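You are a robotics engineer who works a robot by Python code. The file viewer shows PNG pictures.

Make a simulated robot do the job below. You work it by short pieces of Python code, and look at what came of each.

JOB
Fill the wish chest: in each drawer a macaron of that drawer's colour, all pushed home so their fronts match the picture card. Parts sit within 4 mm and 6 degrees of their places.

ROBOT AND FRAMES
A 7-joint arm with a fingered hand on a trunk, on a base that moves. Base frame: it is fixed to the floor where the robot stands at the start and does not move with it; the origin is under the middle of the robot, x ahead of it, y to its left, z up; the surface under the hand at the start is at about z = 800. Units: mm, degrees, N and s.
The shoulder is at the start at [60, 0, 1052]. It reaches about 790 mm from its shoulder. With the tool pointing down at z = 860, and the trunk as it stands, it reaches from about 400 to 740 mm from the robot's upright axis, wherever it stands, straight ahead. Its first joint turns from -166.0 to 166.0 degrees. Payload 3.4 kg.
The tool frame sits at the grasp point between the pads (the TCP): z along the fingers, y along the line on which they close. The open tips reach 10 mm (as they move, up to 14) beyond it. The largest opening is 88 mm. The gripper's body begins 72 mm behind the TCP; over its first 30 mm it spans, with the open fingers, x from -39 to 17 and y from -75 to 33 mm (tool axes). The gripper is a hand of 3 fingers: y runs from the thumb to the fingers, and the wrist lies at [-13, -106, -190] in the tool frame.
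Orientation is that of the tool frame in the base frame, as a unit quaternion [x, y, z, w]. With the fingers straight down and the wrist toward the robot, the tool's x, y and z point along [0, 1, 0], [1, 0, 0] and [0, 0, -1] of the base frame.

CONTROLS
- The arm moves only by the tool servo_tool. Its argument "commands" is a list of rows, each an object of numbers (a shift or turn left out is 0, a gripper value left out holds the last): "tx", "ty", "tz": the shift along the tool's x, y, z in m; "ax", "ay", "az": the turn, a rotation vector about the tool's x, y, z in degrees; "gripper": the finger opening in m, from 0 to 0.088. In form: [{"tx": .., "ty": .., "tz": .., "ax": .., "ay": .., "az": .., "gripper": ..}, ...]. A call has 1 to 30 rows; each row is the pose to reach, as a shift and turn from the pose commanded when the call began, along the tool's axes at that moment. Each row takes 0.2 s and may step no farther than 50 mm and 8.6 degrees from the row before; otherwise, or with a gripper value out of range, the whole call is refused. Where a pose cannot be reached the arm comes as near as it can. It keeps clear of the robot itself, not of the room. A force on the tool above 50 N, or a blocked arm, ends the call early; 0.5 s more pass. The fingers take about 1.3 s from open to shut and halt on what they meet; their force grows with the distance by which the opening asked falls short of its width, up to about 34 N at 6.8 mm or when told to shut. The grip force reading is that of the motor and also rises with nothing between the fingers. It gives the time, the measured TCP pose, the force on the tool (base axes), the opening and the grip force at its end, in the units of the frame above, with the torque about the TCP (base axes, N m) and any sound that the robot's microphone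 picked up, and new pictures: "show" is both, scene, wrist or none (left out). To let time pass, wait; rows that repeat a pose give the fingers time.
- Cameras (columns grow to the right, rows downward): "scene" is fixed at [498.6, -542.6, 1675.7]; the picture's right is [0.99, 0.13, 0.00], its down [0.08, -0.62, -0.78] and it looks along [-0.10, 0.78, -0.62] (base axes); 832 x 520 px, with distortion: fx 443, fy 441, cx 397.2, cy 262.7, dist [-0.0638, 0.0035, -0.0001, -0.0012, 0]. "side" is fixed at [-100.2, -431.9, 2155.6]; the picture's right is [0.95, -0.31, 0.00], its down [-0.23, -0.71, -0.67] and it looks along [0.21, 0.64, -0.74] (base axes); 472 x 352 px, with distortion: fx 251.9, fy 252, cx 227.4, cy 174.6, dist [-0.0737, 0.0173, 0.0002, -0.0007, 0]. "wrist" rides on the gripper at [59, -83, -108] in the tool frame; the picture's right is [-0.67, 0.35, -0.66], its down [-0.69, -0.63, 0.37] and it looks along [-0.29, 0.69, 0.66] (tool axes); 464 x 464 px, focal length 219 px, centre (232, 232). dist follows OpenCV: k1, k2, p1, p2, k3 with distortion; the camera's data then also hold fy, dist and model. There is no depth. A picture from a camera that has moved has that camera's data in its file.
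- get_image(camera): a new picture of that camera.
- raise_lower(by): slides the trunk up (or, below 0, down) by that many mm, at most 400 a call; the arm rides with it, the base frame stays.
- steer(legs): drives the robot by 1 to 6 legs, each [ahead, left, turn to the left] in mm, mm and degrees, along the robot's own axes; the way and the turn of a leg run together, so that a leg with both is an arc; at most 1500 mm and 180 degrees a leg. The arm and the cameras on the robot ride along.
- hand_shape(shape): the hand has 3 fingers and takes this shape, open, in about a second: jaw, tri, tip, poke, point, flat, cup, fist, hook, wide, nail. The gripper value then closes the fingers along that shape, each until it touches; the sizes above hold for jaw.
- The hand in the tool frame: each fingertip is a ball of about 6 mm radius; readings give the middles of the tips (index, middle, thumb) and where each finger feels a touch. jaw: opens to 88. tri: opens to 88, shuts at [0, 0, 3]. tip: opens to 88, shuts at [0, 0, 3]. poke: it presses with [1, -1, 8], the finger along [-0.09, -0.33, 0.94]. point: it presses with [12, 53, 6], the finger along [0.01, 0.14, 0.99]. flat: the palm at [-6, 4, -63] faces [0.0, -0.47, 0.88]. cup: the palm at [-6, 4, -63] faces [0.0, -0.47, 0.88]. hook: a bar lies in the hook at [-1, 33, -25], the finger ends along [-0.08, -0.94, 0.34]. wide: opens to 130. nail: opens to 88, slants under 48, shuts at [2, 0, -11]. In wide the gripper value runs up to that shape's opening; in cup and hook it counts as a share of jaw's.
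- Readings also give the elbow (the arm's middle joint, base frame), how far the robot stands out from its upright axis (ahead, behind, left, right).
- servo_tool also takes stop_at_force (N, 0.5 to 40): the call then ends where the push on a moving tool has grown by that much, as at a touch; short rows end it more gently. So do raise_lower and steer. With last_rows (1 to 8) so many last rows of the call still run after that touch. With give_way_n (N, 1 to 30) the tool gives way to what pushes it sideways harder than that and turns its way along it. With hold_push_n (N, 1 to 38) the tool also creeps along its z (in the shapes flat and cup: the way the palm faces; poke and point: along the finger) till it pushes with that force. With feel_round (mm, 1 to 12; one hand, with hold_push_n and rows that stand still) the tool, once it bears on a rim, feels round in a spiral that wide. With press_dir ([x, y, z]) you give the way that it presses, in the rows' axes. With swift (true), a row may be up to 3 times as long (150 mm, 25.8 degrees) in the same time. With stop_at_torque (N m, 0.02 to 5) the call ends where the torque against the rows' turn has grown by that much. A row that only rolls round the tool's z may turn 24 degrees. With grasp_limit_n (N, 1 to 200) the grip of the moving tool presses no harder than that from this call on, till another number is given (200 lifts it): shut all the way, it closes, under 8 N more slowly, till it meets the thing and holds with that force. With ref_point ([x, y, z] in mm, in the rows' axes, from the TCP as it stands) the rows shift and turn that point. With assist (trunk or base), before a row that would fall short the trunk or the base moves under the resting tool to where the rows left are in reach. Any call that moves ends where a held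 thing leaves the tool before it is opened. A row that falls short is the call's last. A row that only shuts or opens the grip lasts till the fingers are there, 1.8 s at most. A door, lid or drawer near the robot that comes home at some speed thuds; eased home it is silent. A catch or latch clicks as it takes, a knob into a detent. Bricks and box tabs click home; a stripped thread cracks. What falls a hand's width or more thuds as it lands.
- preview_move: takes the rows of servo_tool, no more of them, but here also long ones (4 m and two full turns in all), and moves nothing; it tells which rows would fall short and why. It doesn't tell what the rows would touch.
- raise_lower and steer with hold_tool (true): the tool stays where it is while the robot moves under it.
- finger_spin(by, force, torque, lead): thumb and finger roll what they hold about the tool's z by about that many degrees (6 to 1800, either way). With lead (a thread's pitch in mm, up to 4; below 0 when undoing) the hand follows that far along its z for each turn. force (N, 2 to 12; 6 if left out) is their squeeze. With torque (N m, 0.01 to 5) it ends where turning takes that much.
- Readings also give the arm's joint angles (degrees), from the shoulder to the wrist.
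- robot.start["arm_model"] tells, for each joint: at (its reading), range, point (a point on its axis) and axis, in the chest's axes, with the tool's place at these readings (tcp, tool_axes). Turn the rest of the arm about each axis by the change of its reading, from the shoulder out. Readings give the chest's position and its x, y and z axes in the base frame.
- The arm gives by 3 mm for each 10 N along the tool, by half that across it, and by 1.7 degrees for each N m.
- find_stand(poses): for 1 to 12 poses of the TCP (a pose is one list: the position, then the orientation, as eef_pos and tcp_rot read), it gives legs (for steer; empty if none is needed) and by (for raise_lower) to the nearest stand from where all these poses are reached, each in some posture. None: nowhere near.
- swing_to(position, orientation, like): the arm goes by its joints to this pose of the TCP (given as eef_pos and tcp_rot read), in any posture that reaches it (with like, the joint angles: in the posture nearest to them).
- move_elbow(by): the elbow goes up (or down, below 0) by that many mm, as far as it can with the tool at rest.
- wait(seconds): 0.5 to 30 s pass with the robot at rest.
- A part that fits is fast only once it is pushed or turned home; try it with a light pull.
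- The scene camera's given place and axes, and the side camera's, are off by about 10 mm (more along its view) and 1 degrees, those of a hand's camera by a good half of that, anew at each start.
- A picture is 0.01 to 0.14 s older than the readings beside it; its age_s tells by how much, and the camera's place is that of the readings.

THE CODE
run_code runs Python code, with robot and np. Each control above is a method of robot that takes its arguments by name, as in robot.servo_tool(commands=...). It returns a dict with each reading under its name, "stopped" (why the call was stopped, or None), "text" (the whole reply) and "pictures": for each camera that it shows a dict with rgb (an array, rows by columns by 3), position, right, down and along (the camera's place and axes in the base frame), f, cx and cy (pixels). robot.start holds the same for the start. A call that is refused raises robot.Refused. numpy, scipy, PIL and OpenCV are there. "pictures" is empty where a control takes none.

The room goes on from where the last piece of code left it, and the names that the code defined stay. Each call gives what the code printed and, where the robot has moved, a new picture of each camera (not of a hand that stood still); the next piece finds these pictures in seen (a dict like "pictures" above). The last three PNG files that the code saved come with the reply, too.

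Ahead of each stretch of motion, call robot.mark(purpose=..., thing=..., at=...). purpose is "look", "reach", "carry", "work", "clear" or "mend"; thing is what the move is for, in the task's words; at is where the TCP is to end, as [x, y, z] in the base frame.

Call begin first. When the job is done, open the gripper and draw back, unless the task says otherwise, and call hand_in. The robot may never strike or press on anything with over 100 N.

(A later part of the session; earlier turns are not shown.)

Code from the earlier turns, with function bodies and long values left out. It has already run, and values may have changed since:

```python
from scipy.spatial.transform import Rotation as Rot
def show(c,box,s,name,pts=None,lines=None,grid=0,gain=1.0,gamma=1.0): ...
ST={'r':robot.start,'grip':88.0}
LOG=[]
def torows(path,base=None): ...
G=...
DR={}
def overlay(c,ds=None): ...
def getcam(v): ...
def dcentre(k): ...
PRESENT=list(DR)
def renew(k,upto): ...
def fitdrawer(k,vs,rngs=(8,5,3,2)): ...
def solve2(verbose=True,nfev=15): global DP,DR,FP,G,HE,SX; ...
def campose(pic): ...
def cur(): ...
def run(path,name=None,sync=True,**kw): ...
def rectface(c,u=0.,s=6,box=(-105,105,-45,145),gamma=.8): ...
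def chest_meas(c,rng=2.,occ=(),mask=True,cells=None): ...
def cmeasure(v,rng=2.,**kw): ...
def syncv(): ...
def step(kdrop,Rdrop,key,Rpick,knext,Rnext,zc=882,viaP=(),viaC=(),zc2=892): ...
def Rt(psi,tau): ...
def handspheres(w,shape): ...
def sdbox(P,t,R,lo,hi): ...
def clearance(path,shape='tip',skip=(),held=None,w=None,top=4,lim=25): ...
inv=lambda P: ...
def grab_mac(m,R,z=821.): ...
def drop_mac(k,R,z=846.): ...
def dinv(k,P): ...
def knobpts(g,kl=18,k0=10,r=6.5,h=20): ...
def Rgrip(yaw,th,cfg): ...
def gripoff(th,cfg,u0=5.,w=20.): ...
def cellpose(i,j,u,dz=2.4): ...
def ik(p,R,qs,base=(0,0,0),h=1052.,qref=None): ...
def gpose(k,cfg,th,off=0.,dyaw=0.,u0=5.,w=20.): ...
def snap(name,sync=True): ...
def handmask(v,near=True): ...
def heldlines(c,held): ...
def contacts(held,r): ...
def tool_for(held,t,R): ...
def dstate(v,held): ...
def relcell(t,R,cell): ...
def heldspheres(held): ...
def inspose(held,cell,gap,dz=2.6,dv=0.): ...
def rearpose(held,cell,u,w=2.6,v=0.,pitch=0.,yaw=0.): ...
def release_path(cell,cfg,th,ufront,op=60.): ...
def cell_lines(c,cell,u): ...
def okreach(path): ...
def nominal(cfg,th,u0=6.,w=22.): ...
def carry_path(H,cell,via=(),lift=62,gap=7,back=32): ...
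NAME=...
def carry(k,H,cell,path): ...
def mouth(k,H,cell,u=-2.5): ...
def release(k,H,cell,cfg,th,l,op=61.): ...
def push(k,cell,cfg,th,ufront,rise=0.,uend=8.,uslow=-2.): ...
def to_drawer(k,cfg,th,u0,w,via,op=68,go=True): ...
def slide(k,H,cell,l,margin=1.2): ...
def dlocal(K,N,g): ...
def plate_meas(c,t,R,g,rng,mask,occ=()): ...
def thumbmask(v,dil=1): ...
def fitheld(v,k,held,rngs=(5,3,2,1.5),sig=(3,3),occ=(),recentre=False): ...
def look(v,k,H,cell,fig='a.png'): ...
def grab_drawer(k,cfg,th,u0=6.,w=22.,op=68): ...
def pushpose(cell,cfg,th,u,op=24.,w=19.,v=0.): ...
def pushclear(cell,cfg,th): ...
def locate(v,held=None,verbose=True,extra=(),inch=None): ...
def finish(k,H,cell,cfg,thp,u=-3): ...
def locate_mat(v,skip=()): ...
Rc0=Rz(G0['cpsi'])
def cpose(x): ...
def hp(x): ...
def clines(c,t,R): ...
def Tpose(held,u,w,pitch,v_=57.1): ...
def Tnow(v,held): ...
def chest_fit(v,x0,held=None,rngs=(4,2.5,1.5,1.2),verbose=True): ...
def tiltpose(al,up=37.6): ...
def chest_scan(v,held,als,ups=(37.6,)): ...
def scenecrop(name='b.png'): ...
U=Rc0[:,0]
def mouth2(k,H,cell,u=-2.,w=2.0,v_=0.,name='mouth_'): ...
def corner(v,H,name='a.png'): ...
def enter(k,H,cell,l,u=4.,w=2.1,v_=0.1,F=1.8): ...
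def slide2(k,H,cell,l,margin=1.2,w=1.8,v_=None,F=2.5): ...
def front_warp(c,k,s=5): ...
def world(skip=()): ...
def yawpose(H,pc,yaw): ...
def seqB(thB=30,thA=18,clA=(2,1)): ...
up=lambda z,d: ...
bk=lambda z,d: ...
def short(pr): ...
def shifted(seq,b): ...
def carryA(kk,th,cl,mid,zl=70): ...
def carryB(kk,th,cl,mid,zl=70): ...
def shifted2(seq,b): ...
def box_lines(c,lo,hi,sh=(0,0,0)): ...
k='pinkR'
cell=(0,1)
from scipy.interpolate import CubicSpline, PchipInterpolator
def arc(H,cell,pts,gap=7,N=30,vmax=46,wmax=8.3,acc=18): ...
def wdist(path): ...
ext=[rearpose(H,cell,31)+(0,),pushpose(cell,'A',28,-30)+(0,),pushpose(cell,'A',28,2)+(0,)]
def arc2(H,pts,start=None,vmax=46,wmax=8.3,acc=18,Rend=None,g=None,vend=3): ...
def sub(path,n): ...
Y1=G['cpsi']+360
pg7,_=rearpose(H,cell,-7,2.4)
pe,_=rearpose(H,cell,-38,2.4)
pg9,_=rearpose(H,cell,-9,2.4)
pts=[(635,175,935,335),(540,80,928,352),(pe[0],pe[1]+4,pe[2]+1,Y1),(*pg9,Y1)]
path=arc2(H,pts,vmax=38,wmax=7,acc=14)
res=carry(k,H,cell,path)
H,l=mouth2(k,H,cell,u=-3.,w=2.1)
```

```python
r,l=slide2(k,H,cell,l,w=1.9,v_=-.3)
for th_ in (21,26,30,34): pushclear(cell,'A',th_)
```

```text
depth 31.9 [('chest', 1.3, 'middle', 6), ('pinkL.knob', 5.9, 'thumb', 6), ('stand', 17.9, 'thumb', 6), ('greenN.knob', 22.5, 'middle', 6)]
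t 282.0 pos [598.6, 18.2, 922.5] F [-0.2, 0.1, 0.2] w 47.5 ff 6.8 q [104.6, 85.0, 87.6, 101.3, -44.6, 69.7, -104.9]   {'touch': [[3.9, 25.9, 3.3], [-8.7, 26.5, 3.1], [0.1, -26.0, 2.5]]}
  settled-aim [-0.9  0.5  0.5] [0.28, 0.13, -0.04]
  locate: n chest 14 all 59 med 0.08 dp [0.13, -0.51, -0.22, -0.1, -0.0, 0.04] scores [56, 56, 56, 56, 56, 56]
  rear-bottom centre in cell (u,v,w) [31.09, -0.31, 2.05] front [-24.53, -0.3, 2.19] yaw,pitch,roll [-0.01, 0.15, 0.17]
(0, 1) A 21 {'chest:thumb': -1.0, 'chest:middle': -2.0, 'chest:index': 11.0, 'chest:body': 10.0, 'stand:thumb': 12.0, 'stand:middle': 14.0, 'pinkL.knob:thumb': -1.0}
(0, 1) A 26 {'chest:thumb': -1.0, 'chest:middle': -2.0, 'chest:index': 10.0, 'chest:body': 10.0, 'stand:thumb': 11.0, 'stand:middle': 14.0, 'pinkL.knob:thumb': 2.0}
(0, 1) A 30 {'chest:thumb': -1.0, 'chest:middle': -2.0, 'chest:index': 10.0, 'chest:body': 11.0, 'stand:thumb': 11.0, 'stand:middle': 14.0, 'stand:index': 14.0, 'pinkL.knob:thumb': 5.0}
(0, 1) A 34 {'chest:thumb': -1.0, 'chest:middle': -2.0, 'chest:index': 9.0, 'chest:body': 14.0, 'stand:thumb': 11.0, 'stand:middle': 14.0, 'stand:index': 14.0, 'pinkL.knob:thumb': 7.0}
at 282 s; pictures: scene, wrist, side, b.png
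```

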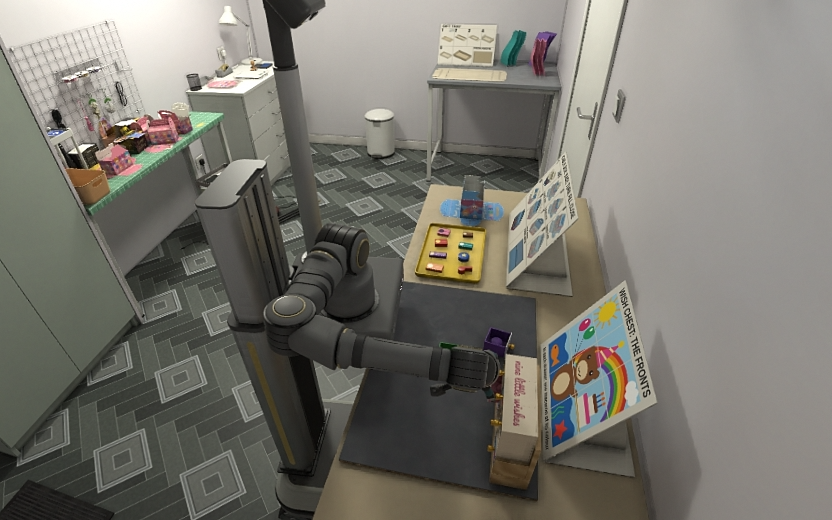

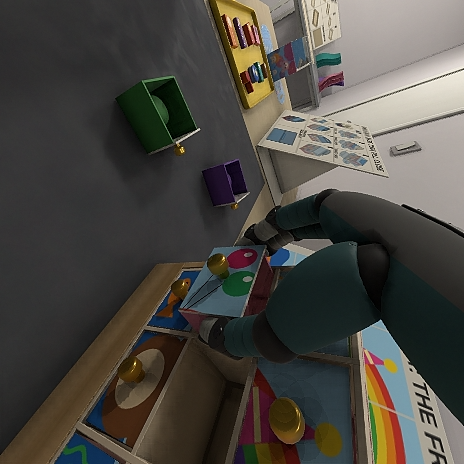

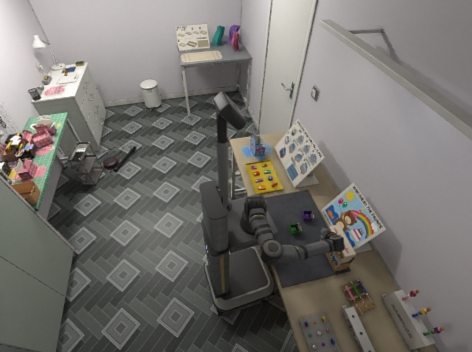

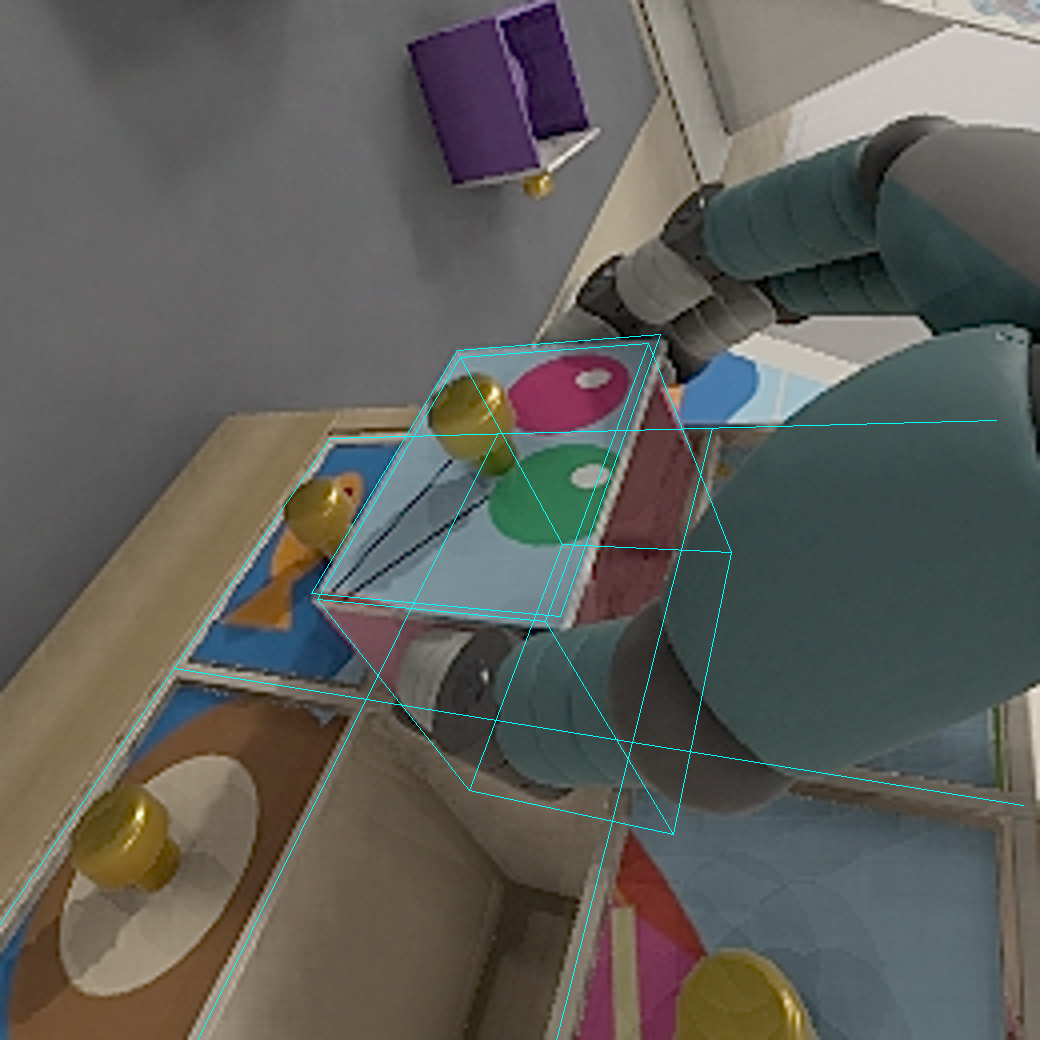

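```python
r=release(k,H,cell,'A',34,l)
```

```text
shift 1.6 [('chest', 4.7, 'middle', 0), ('pinkL.knob', 6.2, 'thumb', 0), ('stand', 18.3, 'thumb', 0)]
t 286.6 pos [573.4, 21.7, 916.7] F [0.5, -0.6, -0.2] w 23.9 ff 0.1 q [114.7, 92.7, 88.8, 108.8, -47.7, 70.0, -119.7]   {}
  settled-aim [ 0.8 -0.5  0.6] [0.01, -0.12, 0.07]
  locate: n chest 18 all 47 med 0.05 dp [0.03, 0.23, -0.54, -0.05, 0.03, 0.03] scores [46, 45, 46, 47, 45, 45]
at 287 s; pictures: scene, wrist, side, a.png
```

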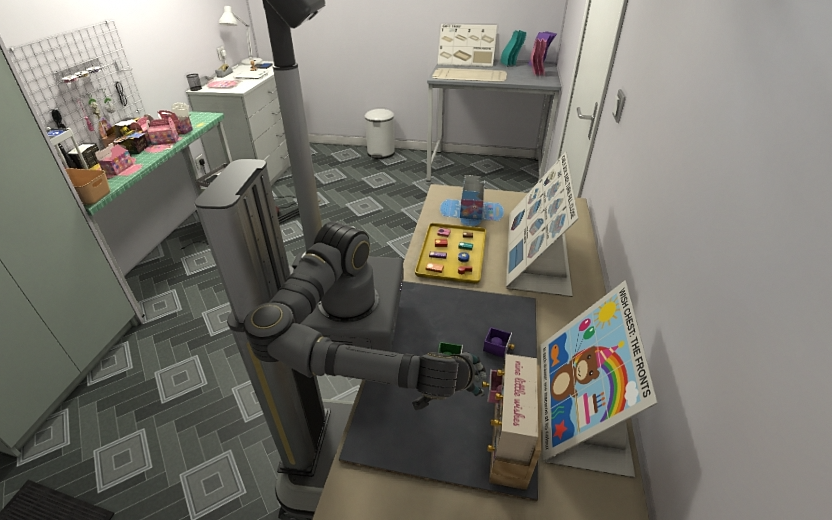

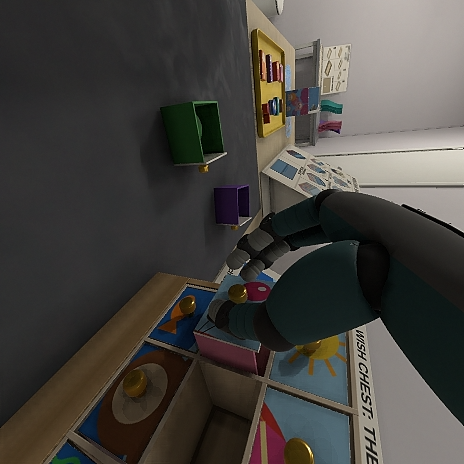

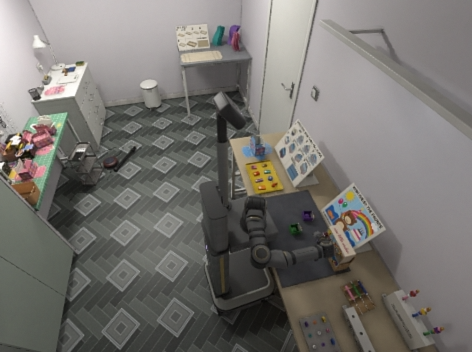

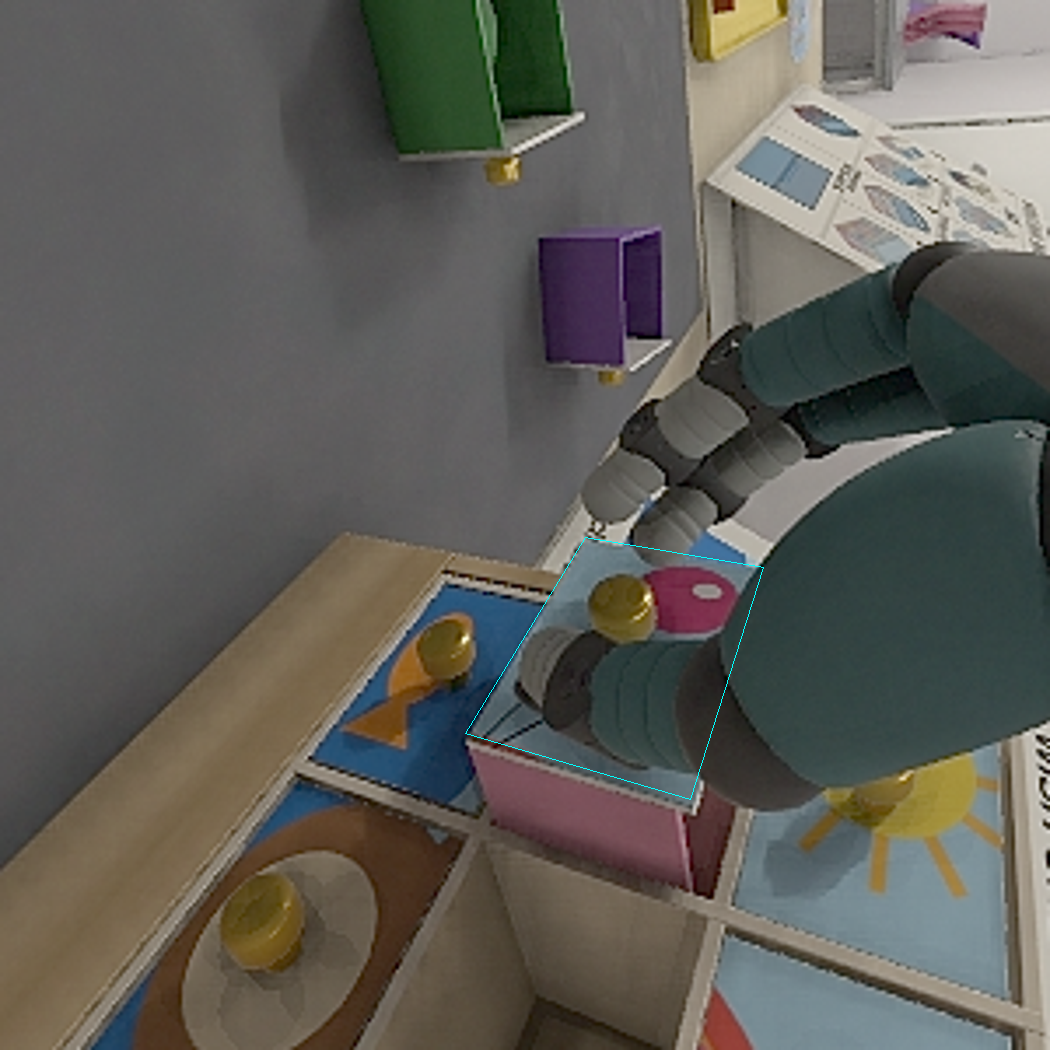

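```python
r,tp_=push(k,cell,'A',34,l[0]-G['D'],rise=0); print(r['stopped']); scenecrop('b.png')
```

```text
t 289.3 pos [603.1, 19.6, 916.9] F [-1.0, -1.0, 0.2] w 23.3 ff 0.1 q [108.0, 92.3, 88.8, 102.9, -47.4, 68.9, -119.2] STOP stopped in row 11: the force on the tool changed by as much as was asked; the commanded pose now lies on the row's line, as far along as the tool got {'touch': [None, [-13.2, 16.8, 10.2], [-5.9, -19.7, 10.1]]}
  settled-aim [-6.6  1.2  0.3] [0.05, 0.07, -0.29]
  locate: n chest 27 all 73 med 0.07 dp [-0.43, -1.28, -0.3, -0.06, -0.01, 0.0] scores [68, 68, 67, 68, 68, 68]
  tips in cell [[-16.3, 15.5, 14.3], [-5.3, 18.0, 21.9], [-7.1, -20.5, 16.7]]
stopped in row 11: the force on the tool changed by as much as was asked; the commanded pose now lies on the row's line, as far along as the tool got
at 289 s; pictures: scene, wrist, side, a.png, b.png
```

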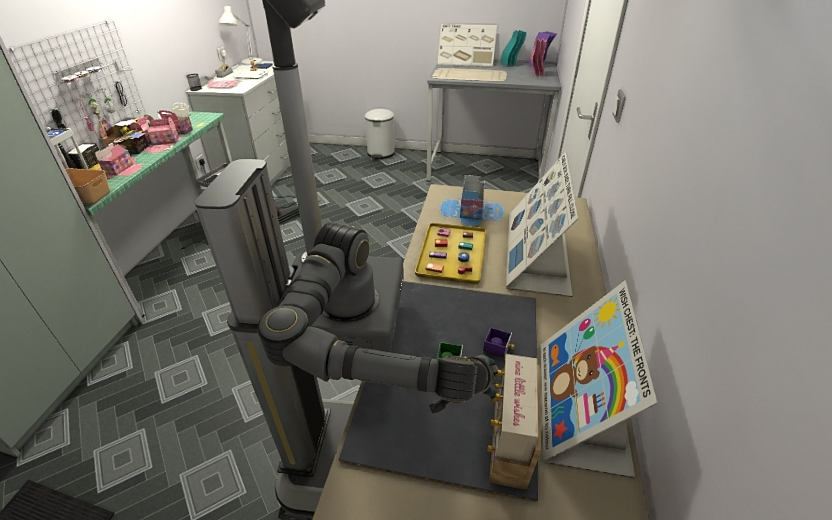

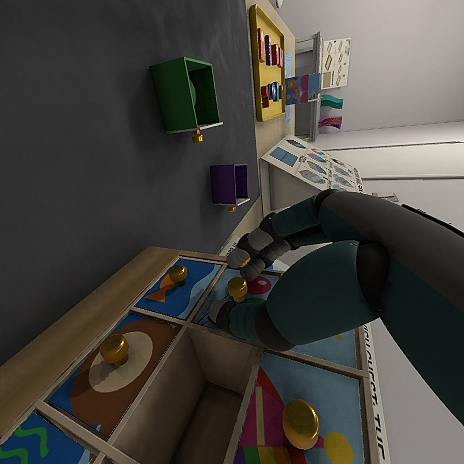

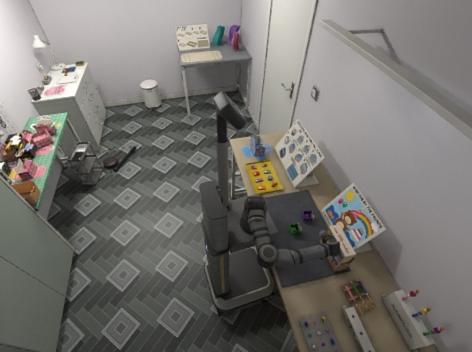

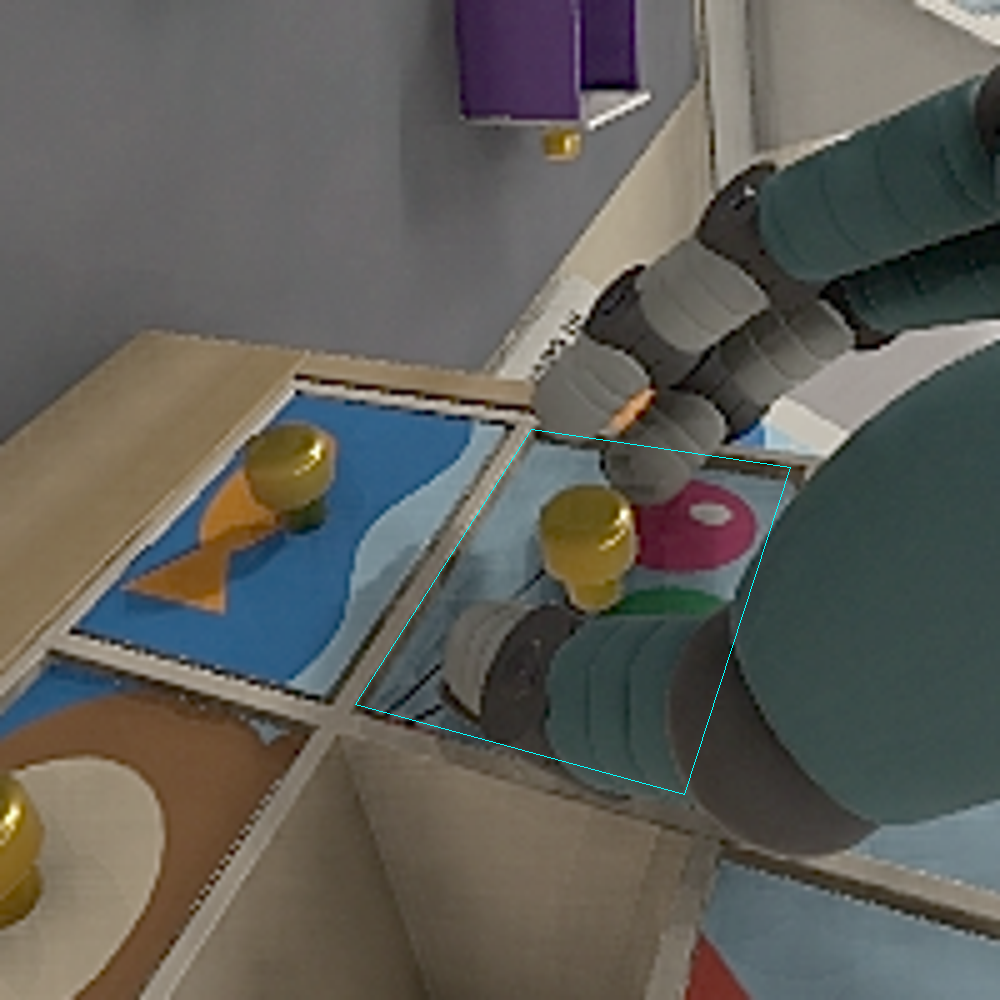

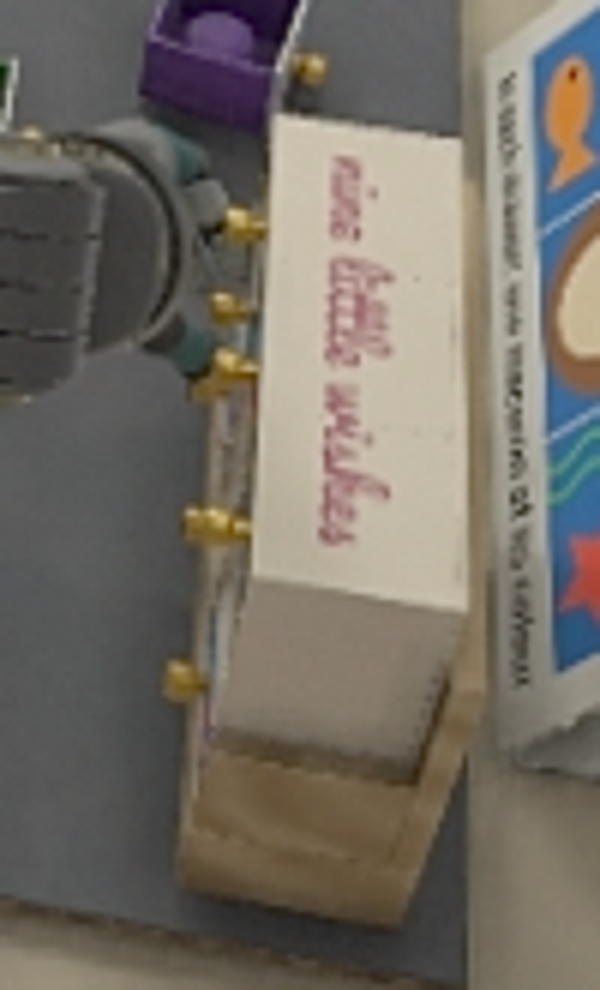

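```python
k='purpR'; cell=(2,1); th=18; Hn=nominal('A',th,4,22); pg,Rg=gpose(k,'A',th,0,0,4,22); p,R=cur(); yk=DR[k][2]
y0=Rot.from_matrix(R@Hn[1]).as_euler('ZYX',degrees=True)[0]%360; print(y0,p,pg)
ph=pg-Rg[:,2]*32; ph2=pg-Rg[:,2]*66
def reachR(zz,x1,y1,ya,x2,y2,yb):
    b=p-U*30+[0,0,2]
    return arc2(Hn,[(*b,y0+360-2),(b[0]-4,85,(zz+920)/2,345),(x1,y1,zz,ya),(x2,y2,zz-8,yb),(*ph2,yk+8),(*ph,yk)],Rend=Rg,g=([0,.2,.6,1],[24,24,68,68]),wmax=8.45,vmax=47,acc=22)
for a in ((940,640,160,300,672,205,230),(950,660,170,295,685,215,235),(930,630,160,305,670,210,240),(960,650,170,300,680,210,230)):
    path=reachR(*a); cl=clearance(path[2:],'jaw',lim=40,top=5)
    print(a,len(path),min(wdist(path)),[z[:3] for z in cl],short(robot.preview_move(commands=torows(sub(path,28)+[(pg,Rg,68)])))[:130])
```

```text
3.7066883263920394 [603.2  17.5 915.6] [646.8 215.5 830.7]
(940, 640, 160, 300, 672, 205, 230) 27 247 [('purpR', 11.2, 'index'), ('card', 26.5, 'cam'), ('purpR.knob', 33.8, 'index'), ('pinkR.knob', 37.8, 'thumb')] every row is in reach
(950, 660, 170, 295, 685, 215, 235) 27 250 [('purpR', 11.2, 'index'), ('card', 26.5, 'cam'), ('purpR.knob', 33.8, 'index'), ('pinkR.knob', 38.2, 'thumb')] every row is in reach
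(930, 630, 160, 305, 670, 210, 240) 27 244 [('purpR', 11.2, 'index'), ('card', 26.5, 'cam'), ('purpR.knob', 33.8, 'index'), ('pinkR.knob', 37.4, 'thumb')] every row is in reach
(960, 650, 170, 300, 680, 210, 230) 27 250 [('purpR', 11.2, 'index'), ('card', 26.5, 'cam'), ('purpR.knob', 33.8, 'index'), ('pinkR.knob', 38.9, 'thumb')] every row is in reach
at 289 s; pictures: scene, wrist, side
```

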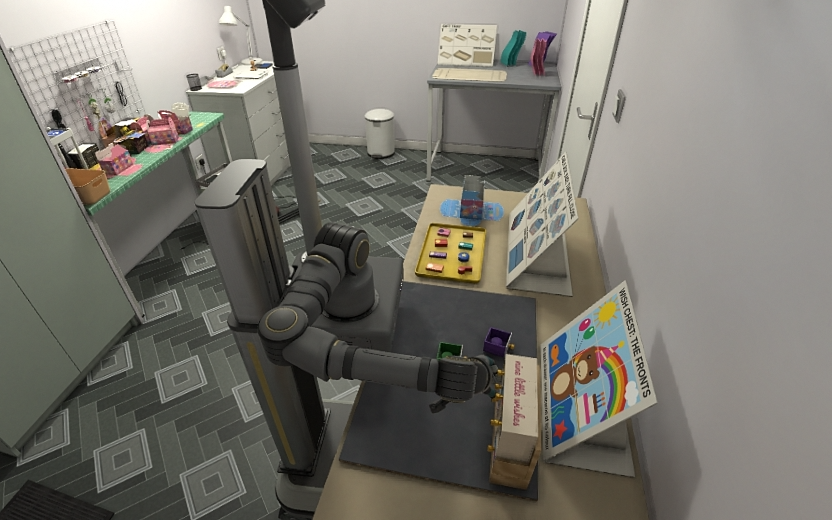

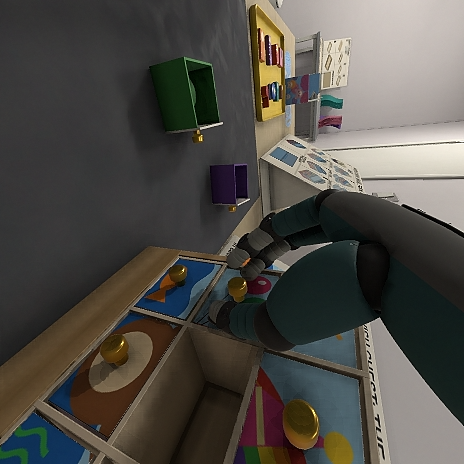

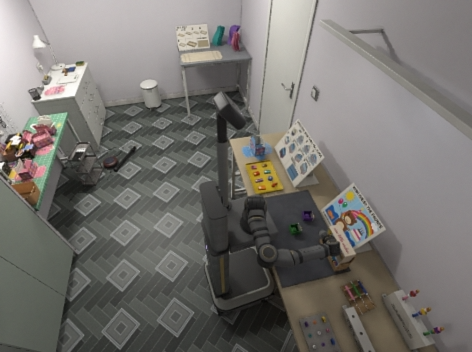

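```python
def arc3(pts,y0,t0,vmax=46,wmax=8.2,acc=20,vend=3):
    """empty hand; pts: (x,y,z,yaw,tilt,opening) in config A"""
    p,R=cur(); K=np.array([[*p,y0,t0,ST['grip']]]+[list(z) for z in pts],float)
    rv=Rot.from_matrix(Rgrip(y0,t0,'A').T@R).as_rotvec()
    met=lambda D:np.maximum(np.linalg.norm(D[:,:3],axis=1),np.hypot(D[:,3],D[:,4])*vmax/wmax)
    s=np.r_[0,np.cumsum(met(np.diff(K,axis=0)))]; f=PchipInterpolator(s,K); ss=np.linspace(0,s[-1],600); dd=met(np.diff(f(ss),axis=0)); L=np.r_[0,np.cumsum(dd)]
    vv=np.minimum(vmax,np.minimum(np.sqrt(36+2*acc*L),np.sqrt(vend**2+2*acc*.6*(L[-1]-L)))); tt=np.r_[0,np.cumsum(dd*2/(vv[1:]+vv[:-1]))]; n=int(np.ceil(tt[-1])); out=[]
    for i in range(n):
        si=np.interp(tt[-1]*(i+1)/n,tt,ss); q=f(si); out.append((q[:3],Rgrip(q[3],q[4],'A')@Rot.from_rotvec(rv*max(0,1-3*si/s[-1])).as_matrix(),q[5]))
    return out
def reachR(zz,x1,y1,ya,x2,y2,yb):
    b=p-U*28+[0,0,2]
    return arc3([(*b,y0+360,33,24),(b[0]+2,88,(zz+920)/2,348,17,30),(x1,y1,zz,ya,6,50),(x2,y2,zz-8,yb,8,68),(*ph2,yk+10,17,68),(*ph,yk,18,68)],y0+360,34)
for a in ((940,650,170,305,675,205,230),(950,660,170,295,685,215,235),(935,640,170,312,680,210,240)):
    path=reachR(*a); cl=clearance(path[1:],'jaw',lim=40,top=5)
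    print(a,len(path),min(wdist(path)),[z[:3] for z in cl],short(robot.preview_move(commands=torows(sub(path,28)+[(pg,Rg,68)])))[:130])
print([((z[0]-p)@Rc0).round(1).tolist() for z in path[:4]])
```

```text
(940, 650, 170, 305, 675, 205, 230) 30 307 [('purpR', 11.2, 'index'), ('pinkR.knob', 16.3, 'thumb'), ('card', 26.5, 'cam'), ('chest', 27.2, 'middle'), ('greenN.knob', 27.3, 'thumb')] every row is in reach
(950, 660, 170, 295, 685, 215, 235) 30 315 [('purpR', 11.2, 'index'), ('pinkR.knob', 16.3, 'thumb'), ('card', 26.5, 'cam'), ('greenN.knob', 26.7, 'thumb'), ('chest', 27.2, 'middle')] every row is in reach
(935, 640, 170, 312, 680, 210, 240) 30 307 [('purpR', 11.2, 'index'), ('pinkR.knob', 16.3, 'thumb'), ('card', 26.5, 'cam'), ('chest', 27.2, 'middle'), ('greenN.knob', 27.6, 'thumb')] every row is in reach
[[-15.2, -0.8, 0.8], [-29.0, 11.4, 4.7], [-30.9, 35.1, 8.1], [-32.4, 58.4, 10.9]]
at 289 s; pictures: scene, wrist, side
```

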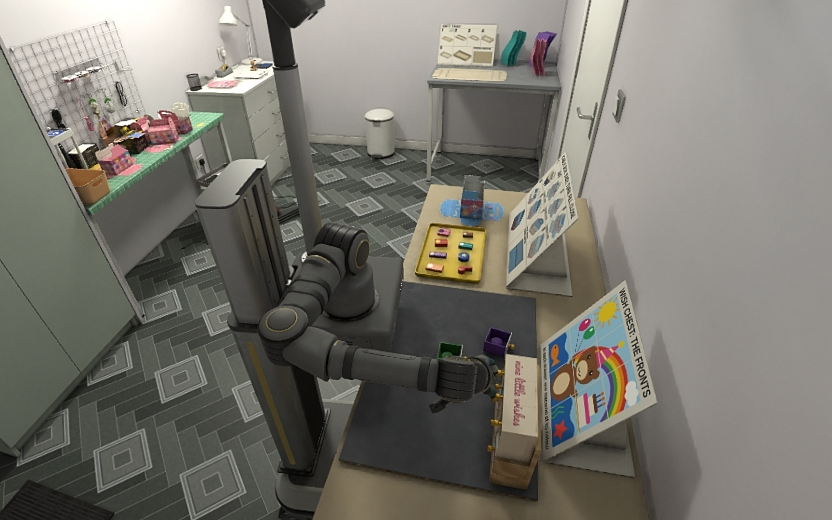

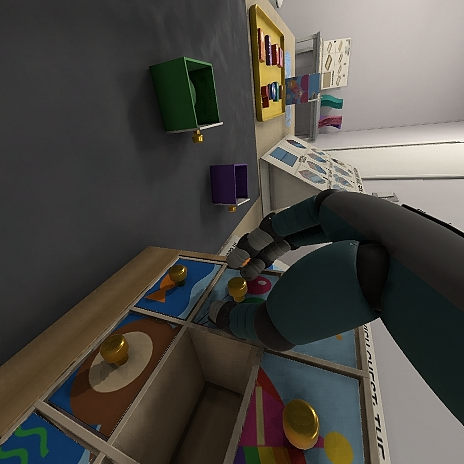

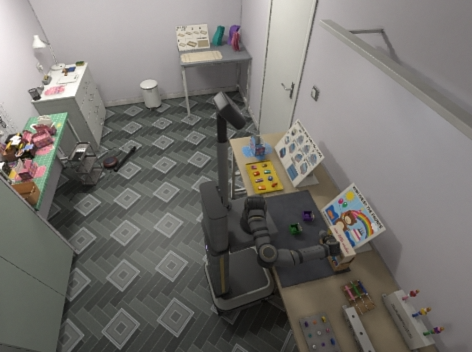

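```python
b=p-U*33+[0,0,2]
path=arc3([(*b,y0+360,33,24),(b[0]+4,88,930,348,17,30),(652,170,942,303,6,50),(676,205,934,230,8,68),(*ph2,yk+10,17,68),(*ph,yk,18,68)],y0+360,34,wmax=8.35)
cl=clearance(path[1:],'jaw',lim=40,top=5); print(len(path),cl,[((z[0]-p)@Rc0).round(1).tolist() for z in path[:3]])
def gview(k):
    v=len(LOG)-1; LOG[v]['present']=[z for z in PRESENT if z!=k]; locate(v); LOG[v]['present']=list(PRESENT); c=getcam(v); fitdrawer(k,[v],(6,3,2))
    show(c,(0,0,464,464),2.4,'a.png',gamma=.6,lines=overlay(c,PRESENT))
if len(path)<=30 and okreach(path) and min(z[1] for z in cl)>8:
    robot.mark(purpose='reach',thing=NAME[k],at=[float(z) for z in pg])
    r=run(path,name='g_'+k); print(r['fingertips']); gview(k)
```

```text
29 [('purpR', 11.2, 'index', 27), ('pinkR.knob', 21.0, 'thumb', 0), ('card', 26.5, 'cam', 27), ('greenN.knob', 31.5, 'thumb', 1), ('chest', 32.0, 'middle', 0)] [[-15.7, -1.0, 0.7], [-33.7, 10.3, 4.7], [-35.1, 35.1, 9.2]]
t 296.5 pos [657.7, 214.0, 862.8] F [-0.9, 0.1, 0.3] w 68.7 ff 0.0 q [-5.0, 53.2, 5.3, 78.1, -28.7, 83.9, 124.6]   {}
  settled-aim [1.5 2.1 1.3] [-0.02, -0.09, 0.13]
[[4.9, 38.5, 4.4], [-10.2, 38.5, 3.2], [-0.1, -40.4, 2.4]]
  locate: n chest 4 all 4 med 0.09 dp [0.03, 0.58, 1.09, -0.06, 0.01, 0.01] scores [2, 2, 2, 2]
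   purpR [654.2 213.  161.1] -> [653.5 213.3 161.6] n 21 med 0.4
at 296 s; pictures: scene, wrist, side, a.png
```

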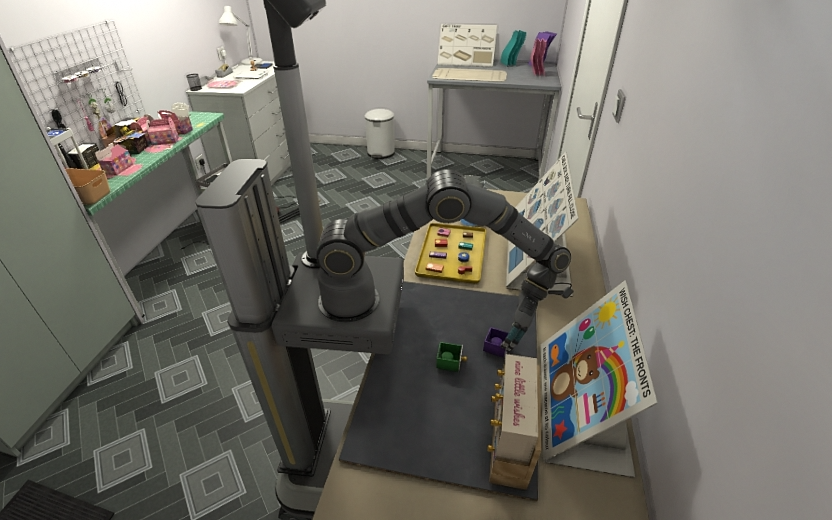

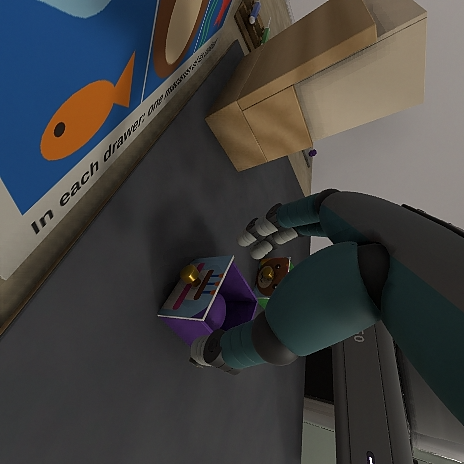

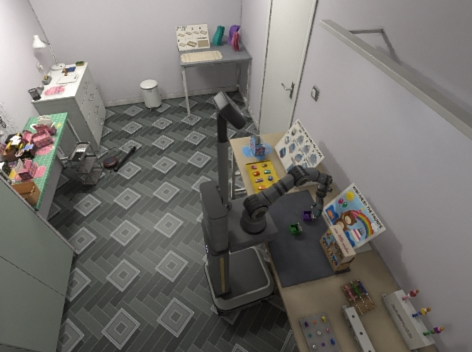

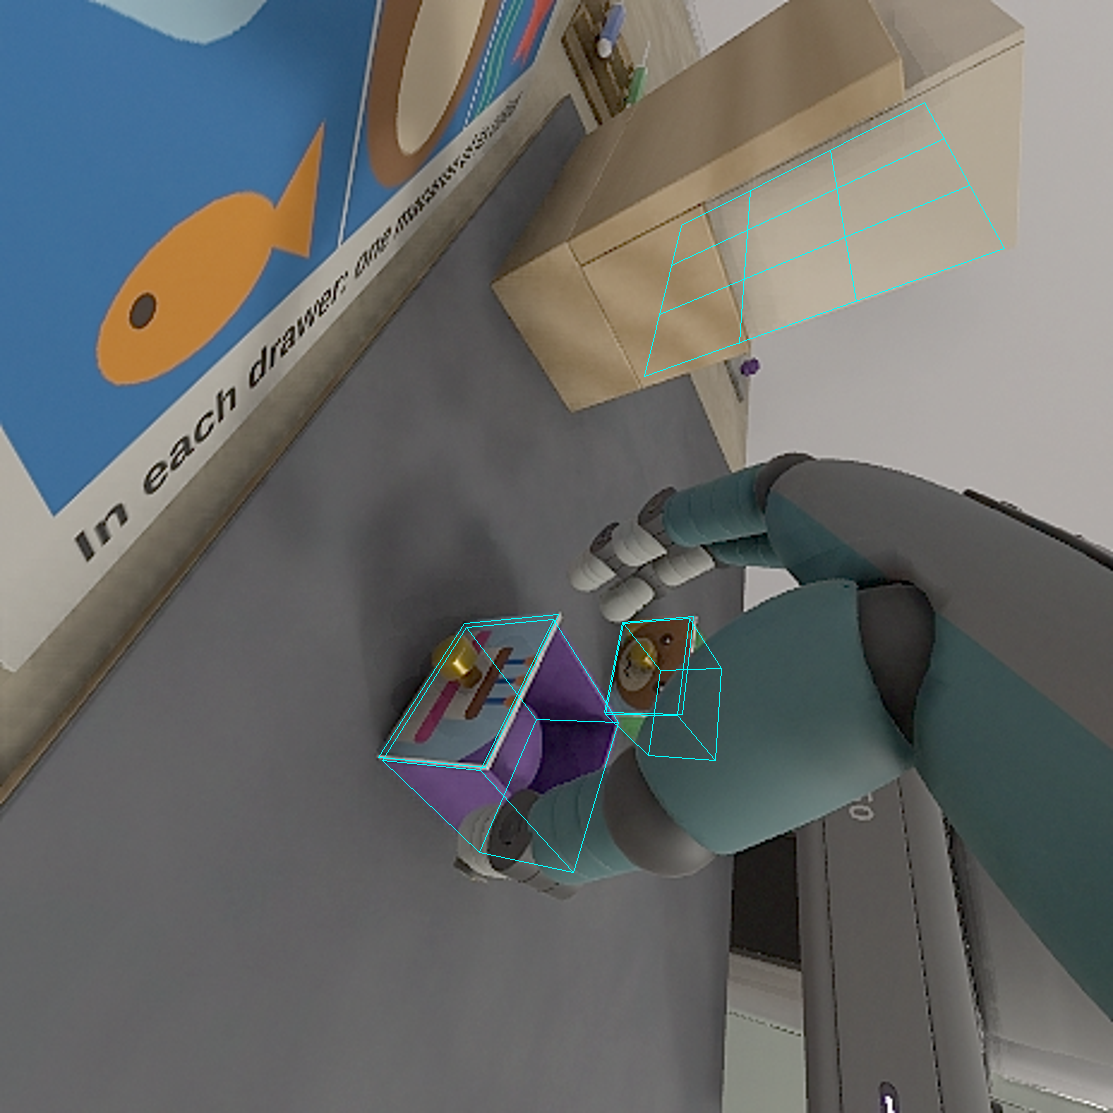

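```python
v=len(LOG)-1; DR[k]=np.array([654.2,213.,161.1]); locate_mat(v); 
H,ok=grab_drawer(k,'A',th,u0=4,w=22); print(ok)
if H is not None: corner(len(LOG)-1,H)
```

```text
mat locate 22 [-0.68, 0.25, -0.19, -0.0, -0.01, -0.0]
   purpR [654.2 213.  161.1] -> [654.2 213.1 161.3] n 21 med 0.14
[('purpR', 6.7, 'index', 0), ('mat', 11.6, 'index', 2)]
t 299.2 pos [645.9, 216.8, 831.4] F [0.4, 0.0, 0.2] w 46.7 ff 6.9 q [-5.6, 55.8, 4.8, 80.3, -28.8, 79.6, 126.9]   {'touch': [[4.7, 23.6, 3.4], [-9.2, 22.9, 3.4], [-0.6, -29.0, 1.9]]}
  settled-aim [-0.9 -0.7  0.3] [0.09, -0.01, -0.01]
  locate: n chest 7 all 7 med 0.32 dp [-0.18, 0.12, -0.04, -0.02, -0.0, -0.01] scores [4, 4, 2, 4, 4, 4]
  held: change [-1.3, 0.23, 0.71, -0.09, 1.24, -0.91] sd [0.17, 0.12, 0.16, 0.28, 0.19, 0.18] sd rear v 0.19 n 36 med 0.07
  tips [[4.5, 30.2, 16.7], [19.0, 29.7, 21.3], [10.3, -31.1, 19.4]]
True
at 299 s; pictures: scene, wrist, side, b.png, a.png
```

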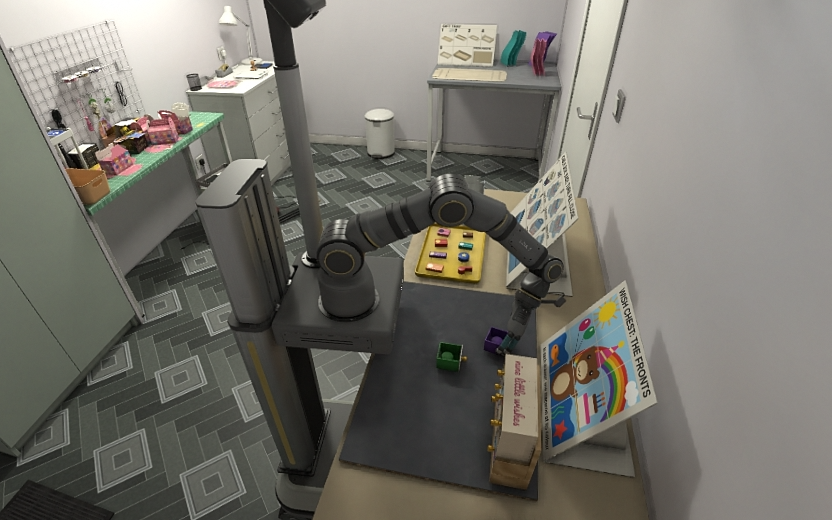

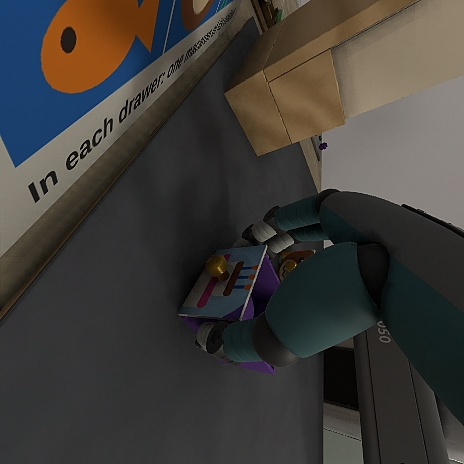

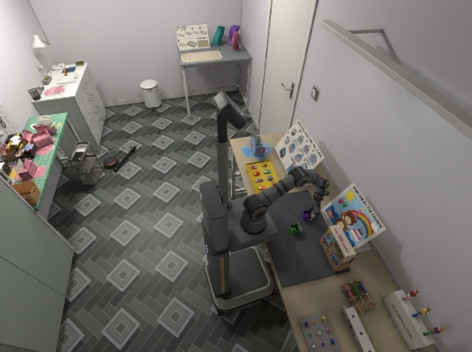

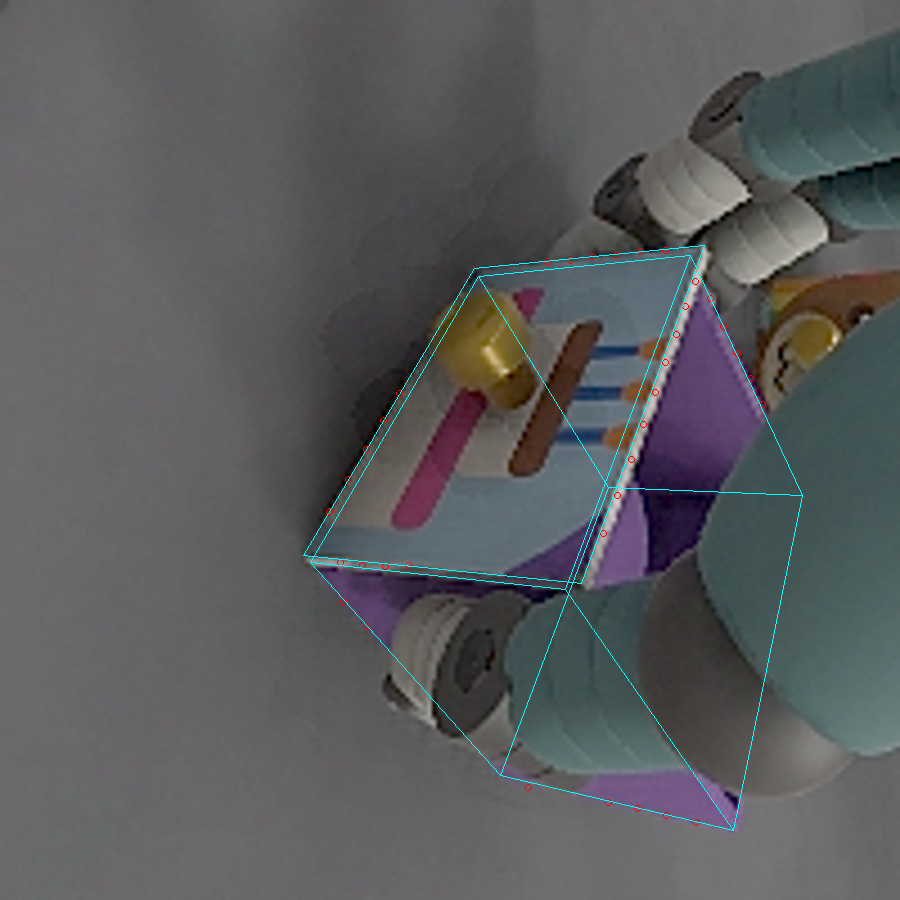

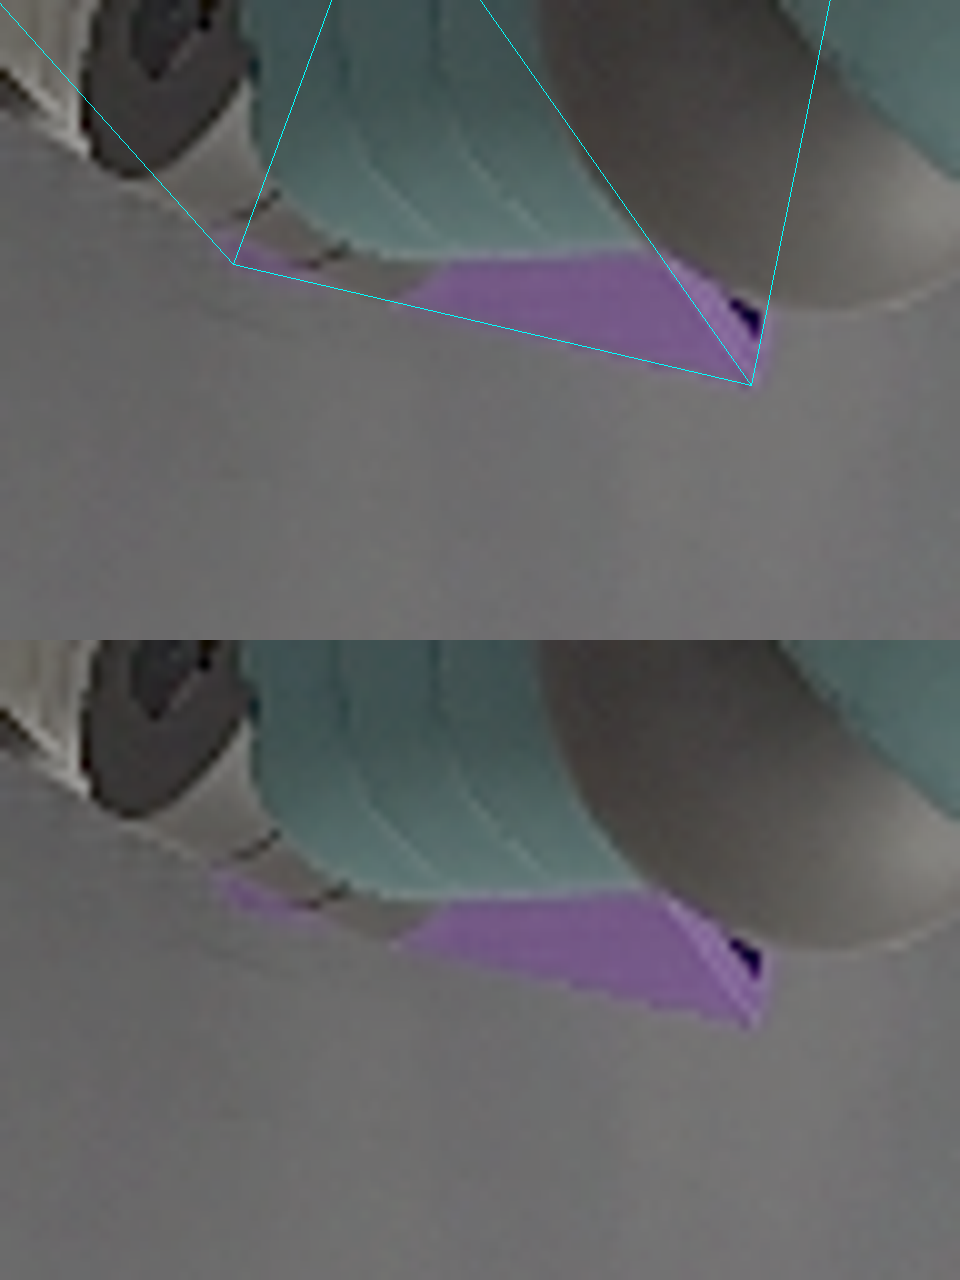

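```python
p,R=cur()
pts=[(p[0],p[1]+2,p[2]+42,164),(672,222,922,205),(690,222,938,270)]
path=arc2(H,pts,vend=8); cl=clearance(path[1:],'jaw',held=heldspheres(H),w=50,lim=60,top=6); print(len(path),wdist(path),cl)
ext=[rearpose(H,cell,31)+(0,),pushpose(cell,'A',34,-30)+(0,),pushpose(cell,'A',34,2)+(0,)]
pe,_=rearpose(H,cell,-38,2.4); pg9,_=rearpose(H,cell,-9,2.4)
def rest(zz,mx,my,myaw,**kw): return arc2(H,[(mx,my,zz,myaw),(535,70,(zz+922)/2,352),(pe[0],pe[1]+10,pe[2]+1,Y1),(*pg9,Y1)],**kw)
full=path+rest(935,635,170,335,start=path[-1][:2]); print(short(robot.preview_move(commands=torows(sub(full,27)+ext))))
if okreach(path) and min(z[1] for z in cl)>10:
    robot.mark(purpose='carry',thing=NAME[k],at=[float(z) for z in rearpose(H,cell,31)[0]])
    r=run(path,name='mid_'+k); print(r['elbow'])
    for zz,mx,my,myaw,n in ((935,635,170,335,27),(925,630,165,332,27),(935,620,155,330,8),(945,650,185,340,27),(935,640,150,320,27)):
        path=rest(zz,mx,my,myaw); cl=clearance(path[1:],'jaw',held=heldspheres(H),w=50,lim=60,top=4)
        print(zz,mx,my,myaw,len(path),min(wdist(path)),[z[:2] for z in cl],short(robot.preview_move(commands=torows(sub(path,n)+ext)))[:120])
```

```text
17 [477, 470, 462, 456, 449, 440, 430, 418, 405, 393, 380, 367, 355, 345, 338, 333, 331] [('mat', 43.0, 'held', 0), ('card', 48.3, 'cam', 0), ('greenM', 59.1, 'held', 0)]
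would fall short: row 21, 22, 27, 28, 29 (row 21: joint 6, 7 at its end (1 is at the shoulder); short by 4.0 mm and 31.0 degrees; another posture of the arm reaches the l
t 303.1 pos [690.2, 221.9, 937.4] F [0.1, 0.2, 0.1] w 47.8 ff 6.6 q [-1.6, 16.4, 6.5, 124.0, -84.0, 21.4, 76.5]   {'touch': [[5.4, 23.2, 3.3], [-9.8, 23.6, 2.7], [-1.7, -29.1, 3.4]]}
  settled-aim [ 1.1 -1.6 -1.4] [-0.12, -0.13, -0.03]
[362.4, 232.0, 1339.4]
935 635 170 335 18 308 [('chest', 9.0), ('stand', 9.0), ('purpL.knob', 18.7), ('star.knob', 20.9)] every row is in reach
925 630 165 332 18 302 [('chest', 9.0), ('stand', 9.0), ('purpL.knob', 18.7), ('star.knob', 20.9)] every row is in reach
935 620 155 330 17 295 [('chest', 9.0), ('stand', 9.0), ('purpL.knob', 18.7), ('star.knob', 20.9)] every row is in reach
945 650 185 340 19 315 [('chest', 9.0), ('stand', 9.0), ('purpL.knob', 18.7), ('star.knob', 20.9)] every row is in reach
935 640 150 320 17 300 [('chest', 9.0), ('stand', 9.0), ('purpL.knob', 18.7), ('star.knob', 20.9)] every row is in reach
at 303 s; pictures: scene, wrist, side
```

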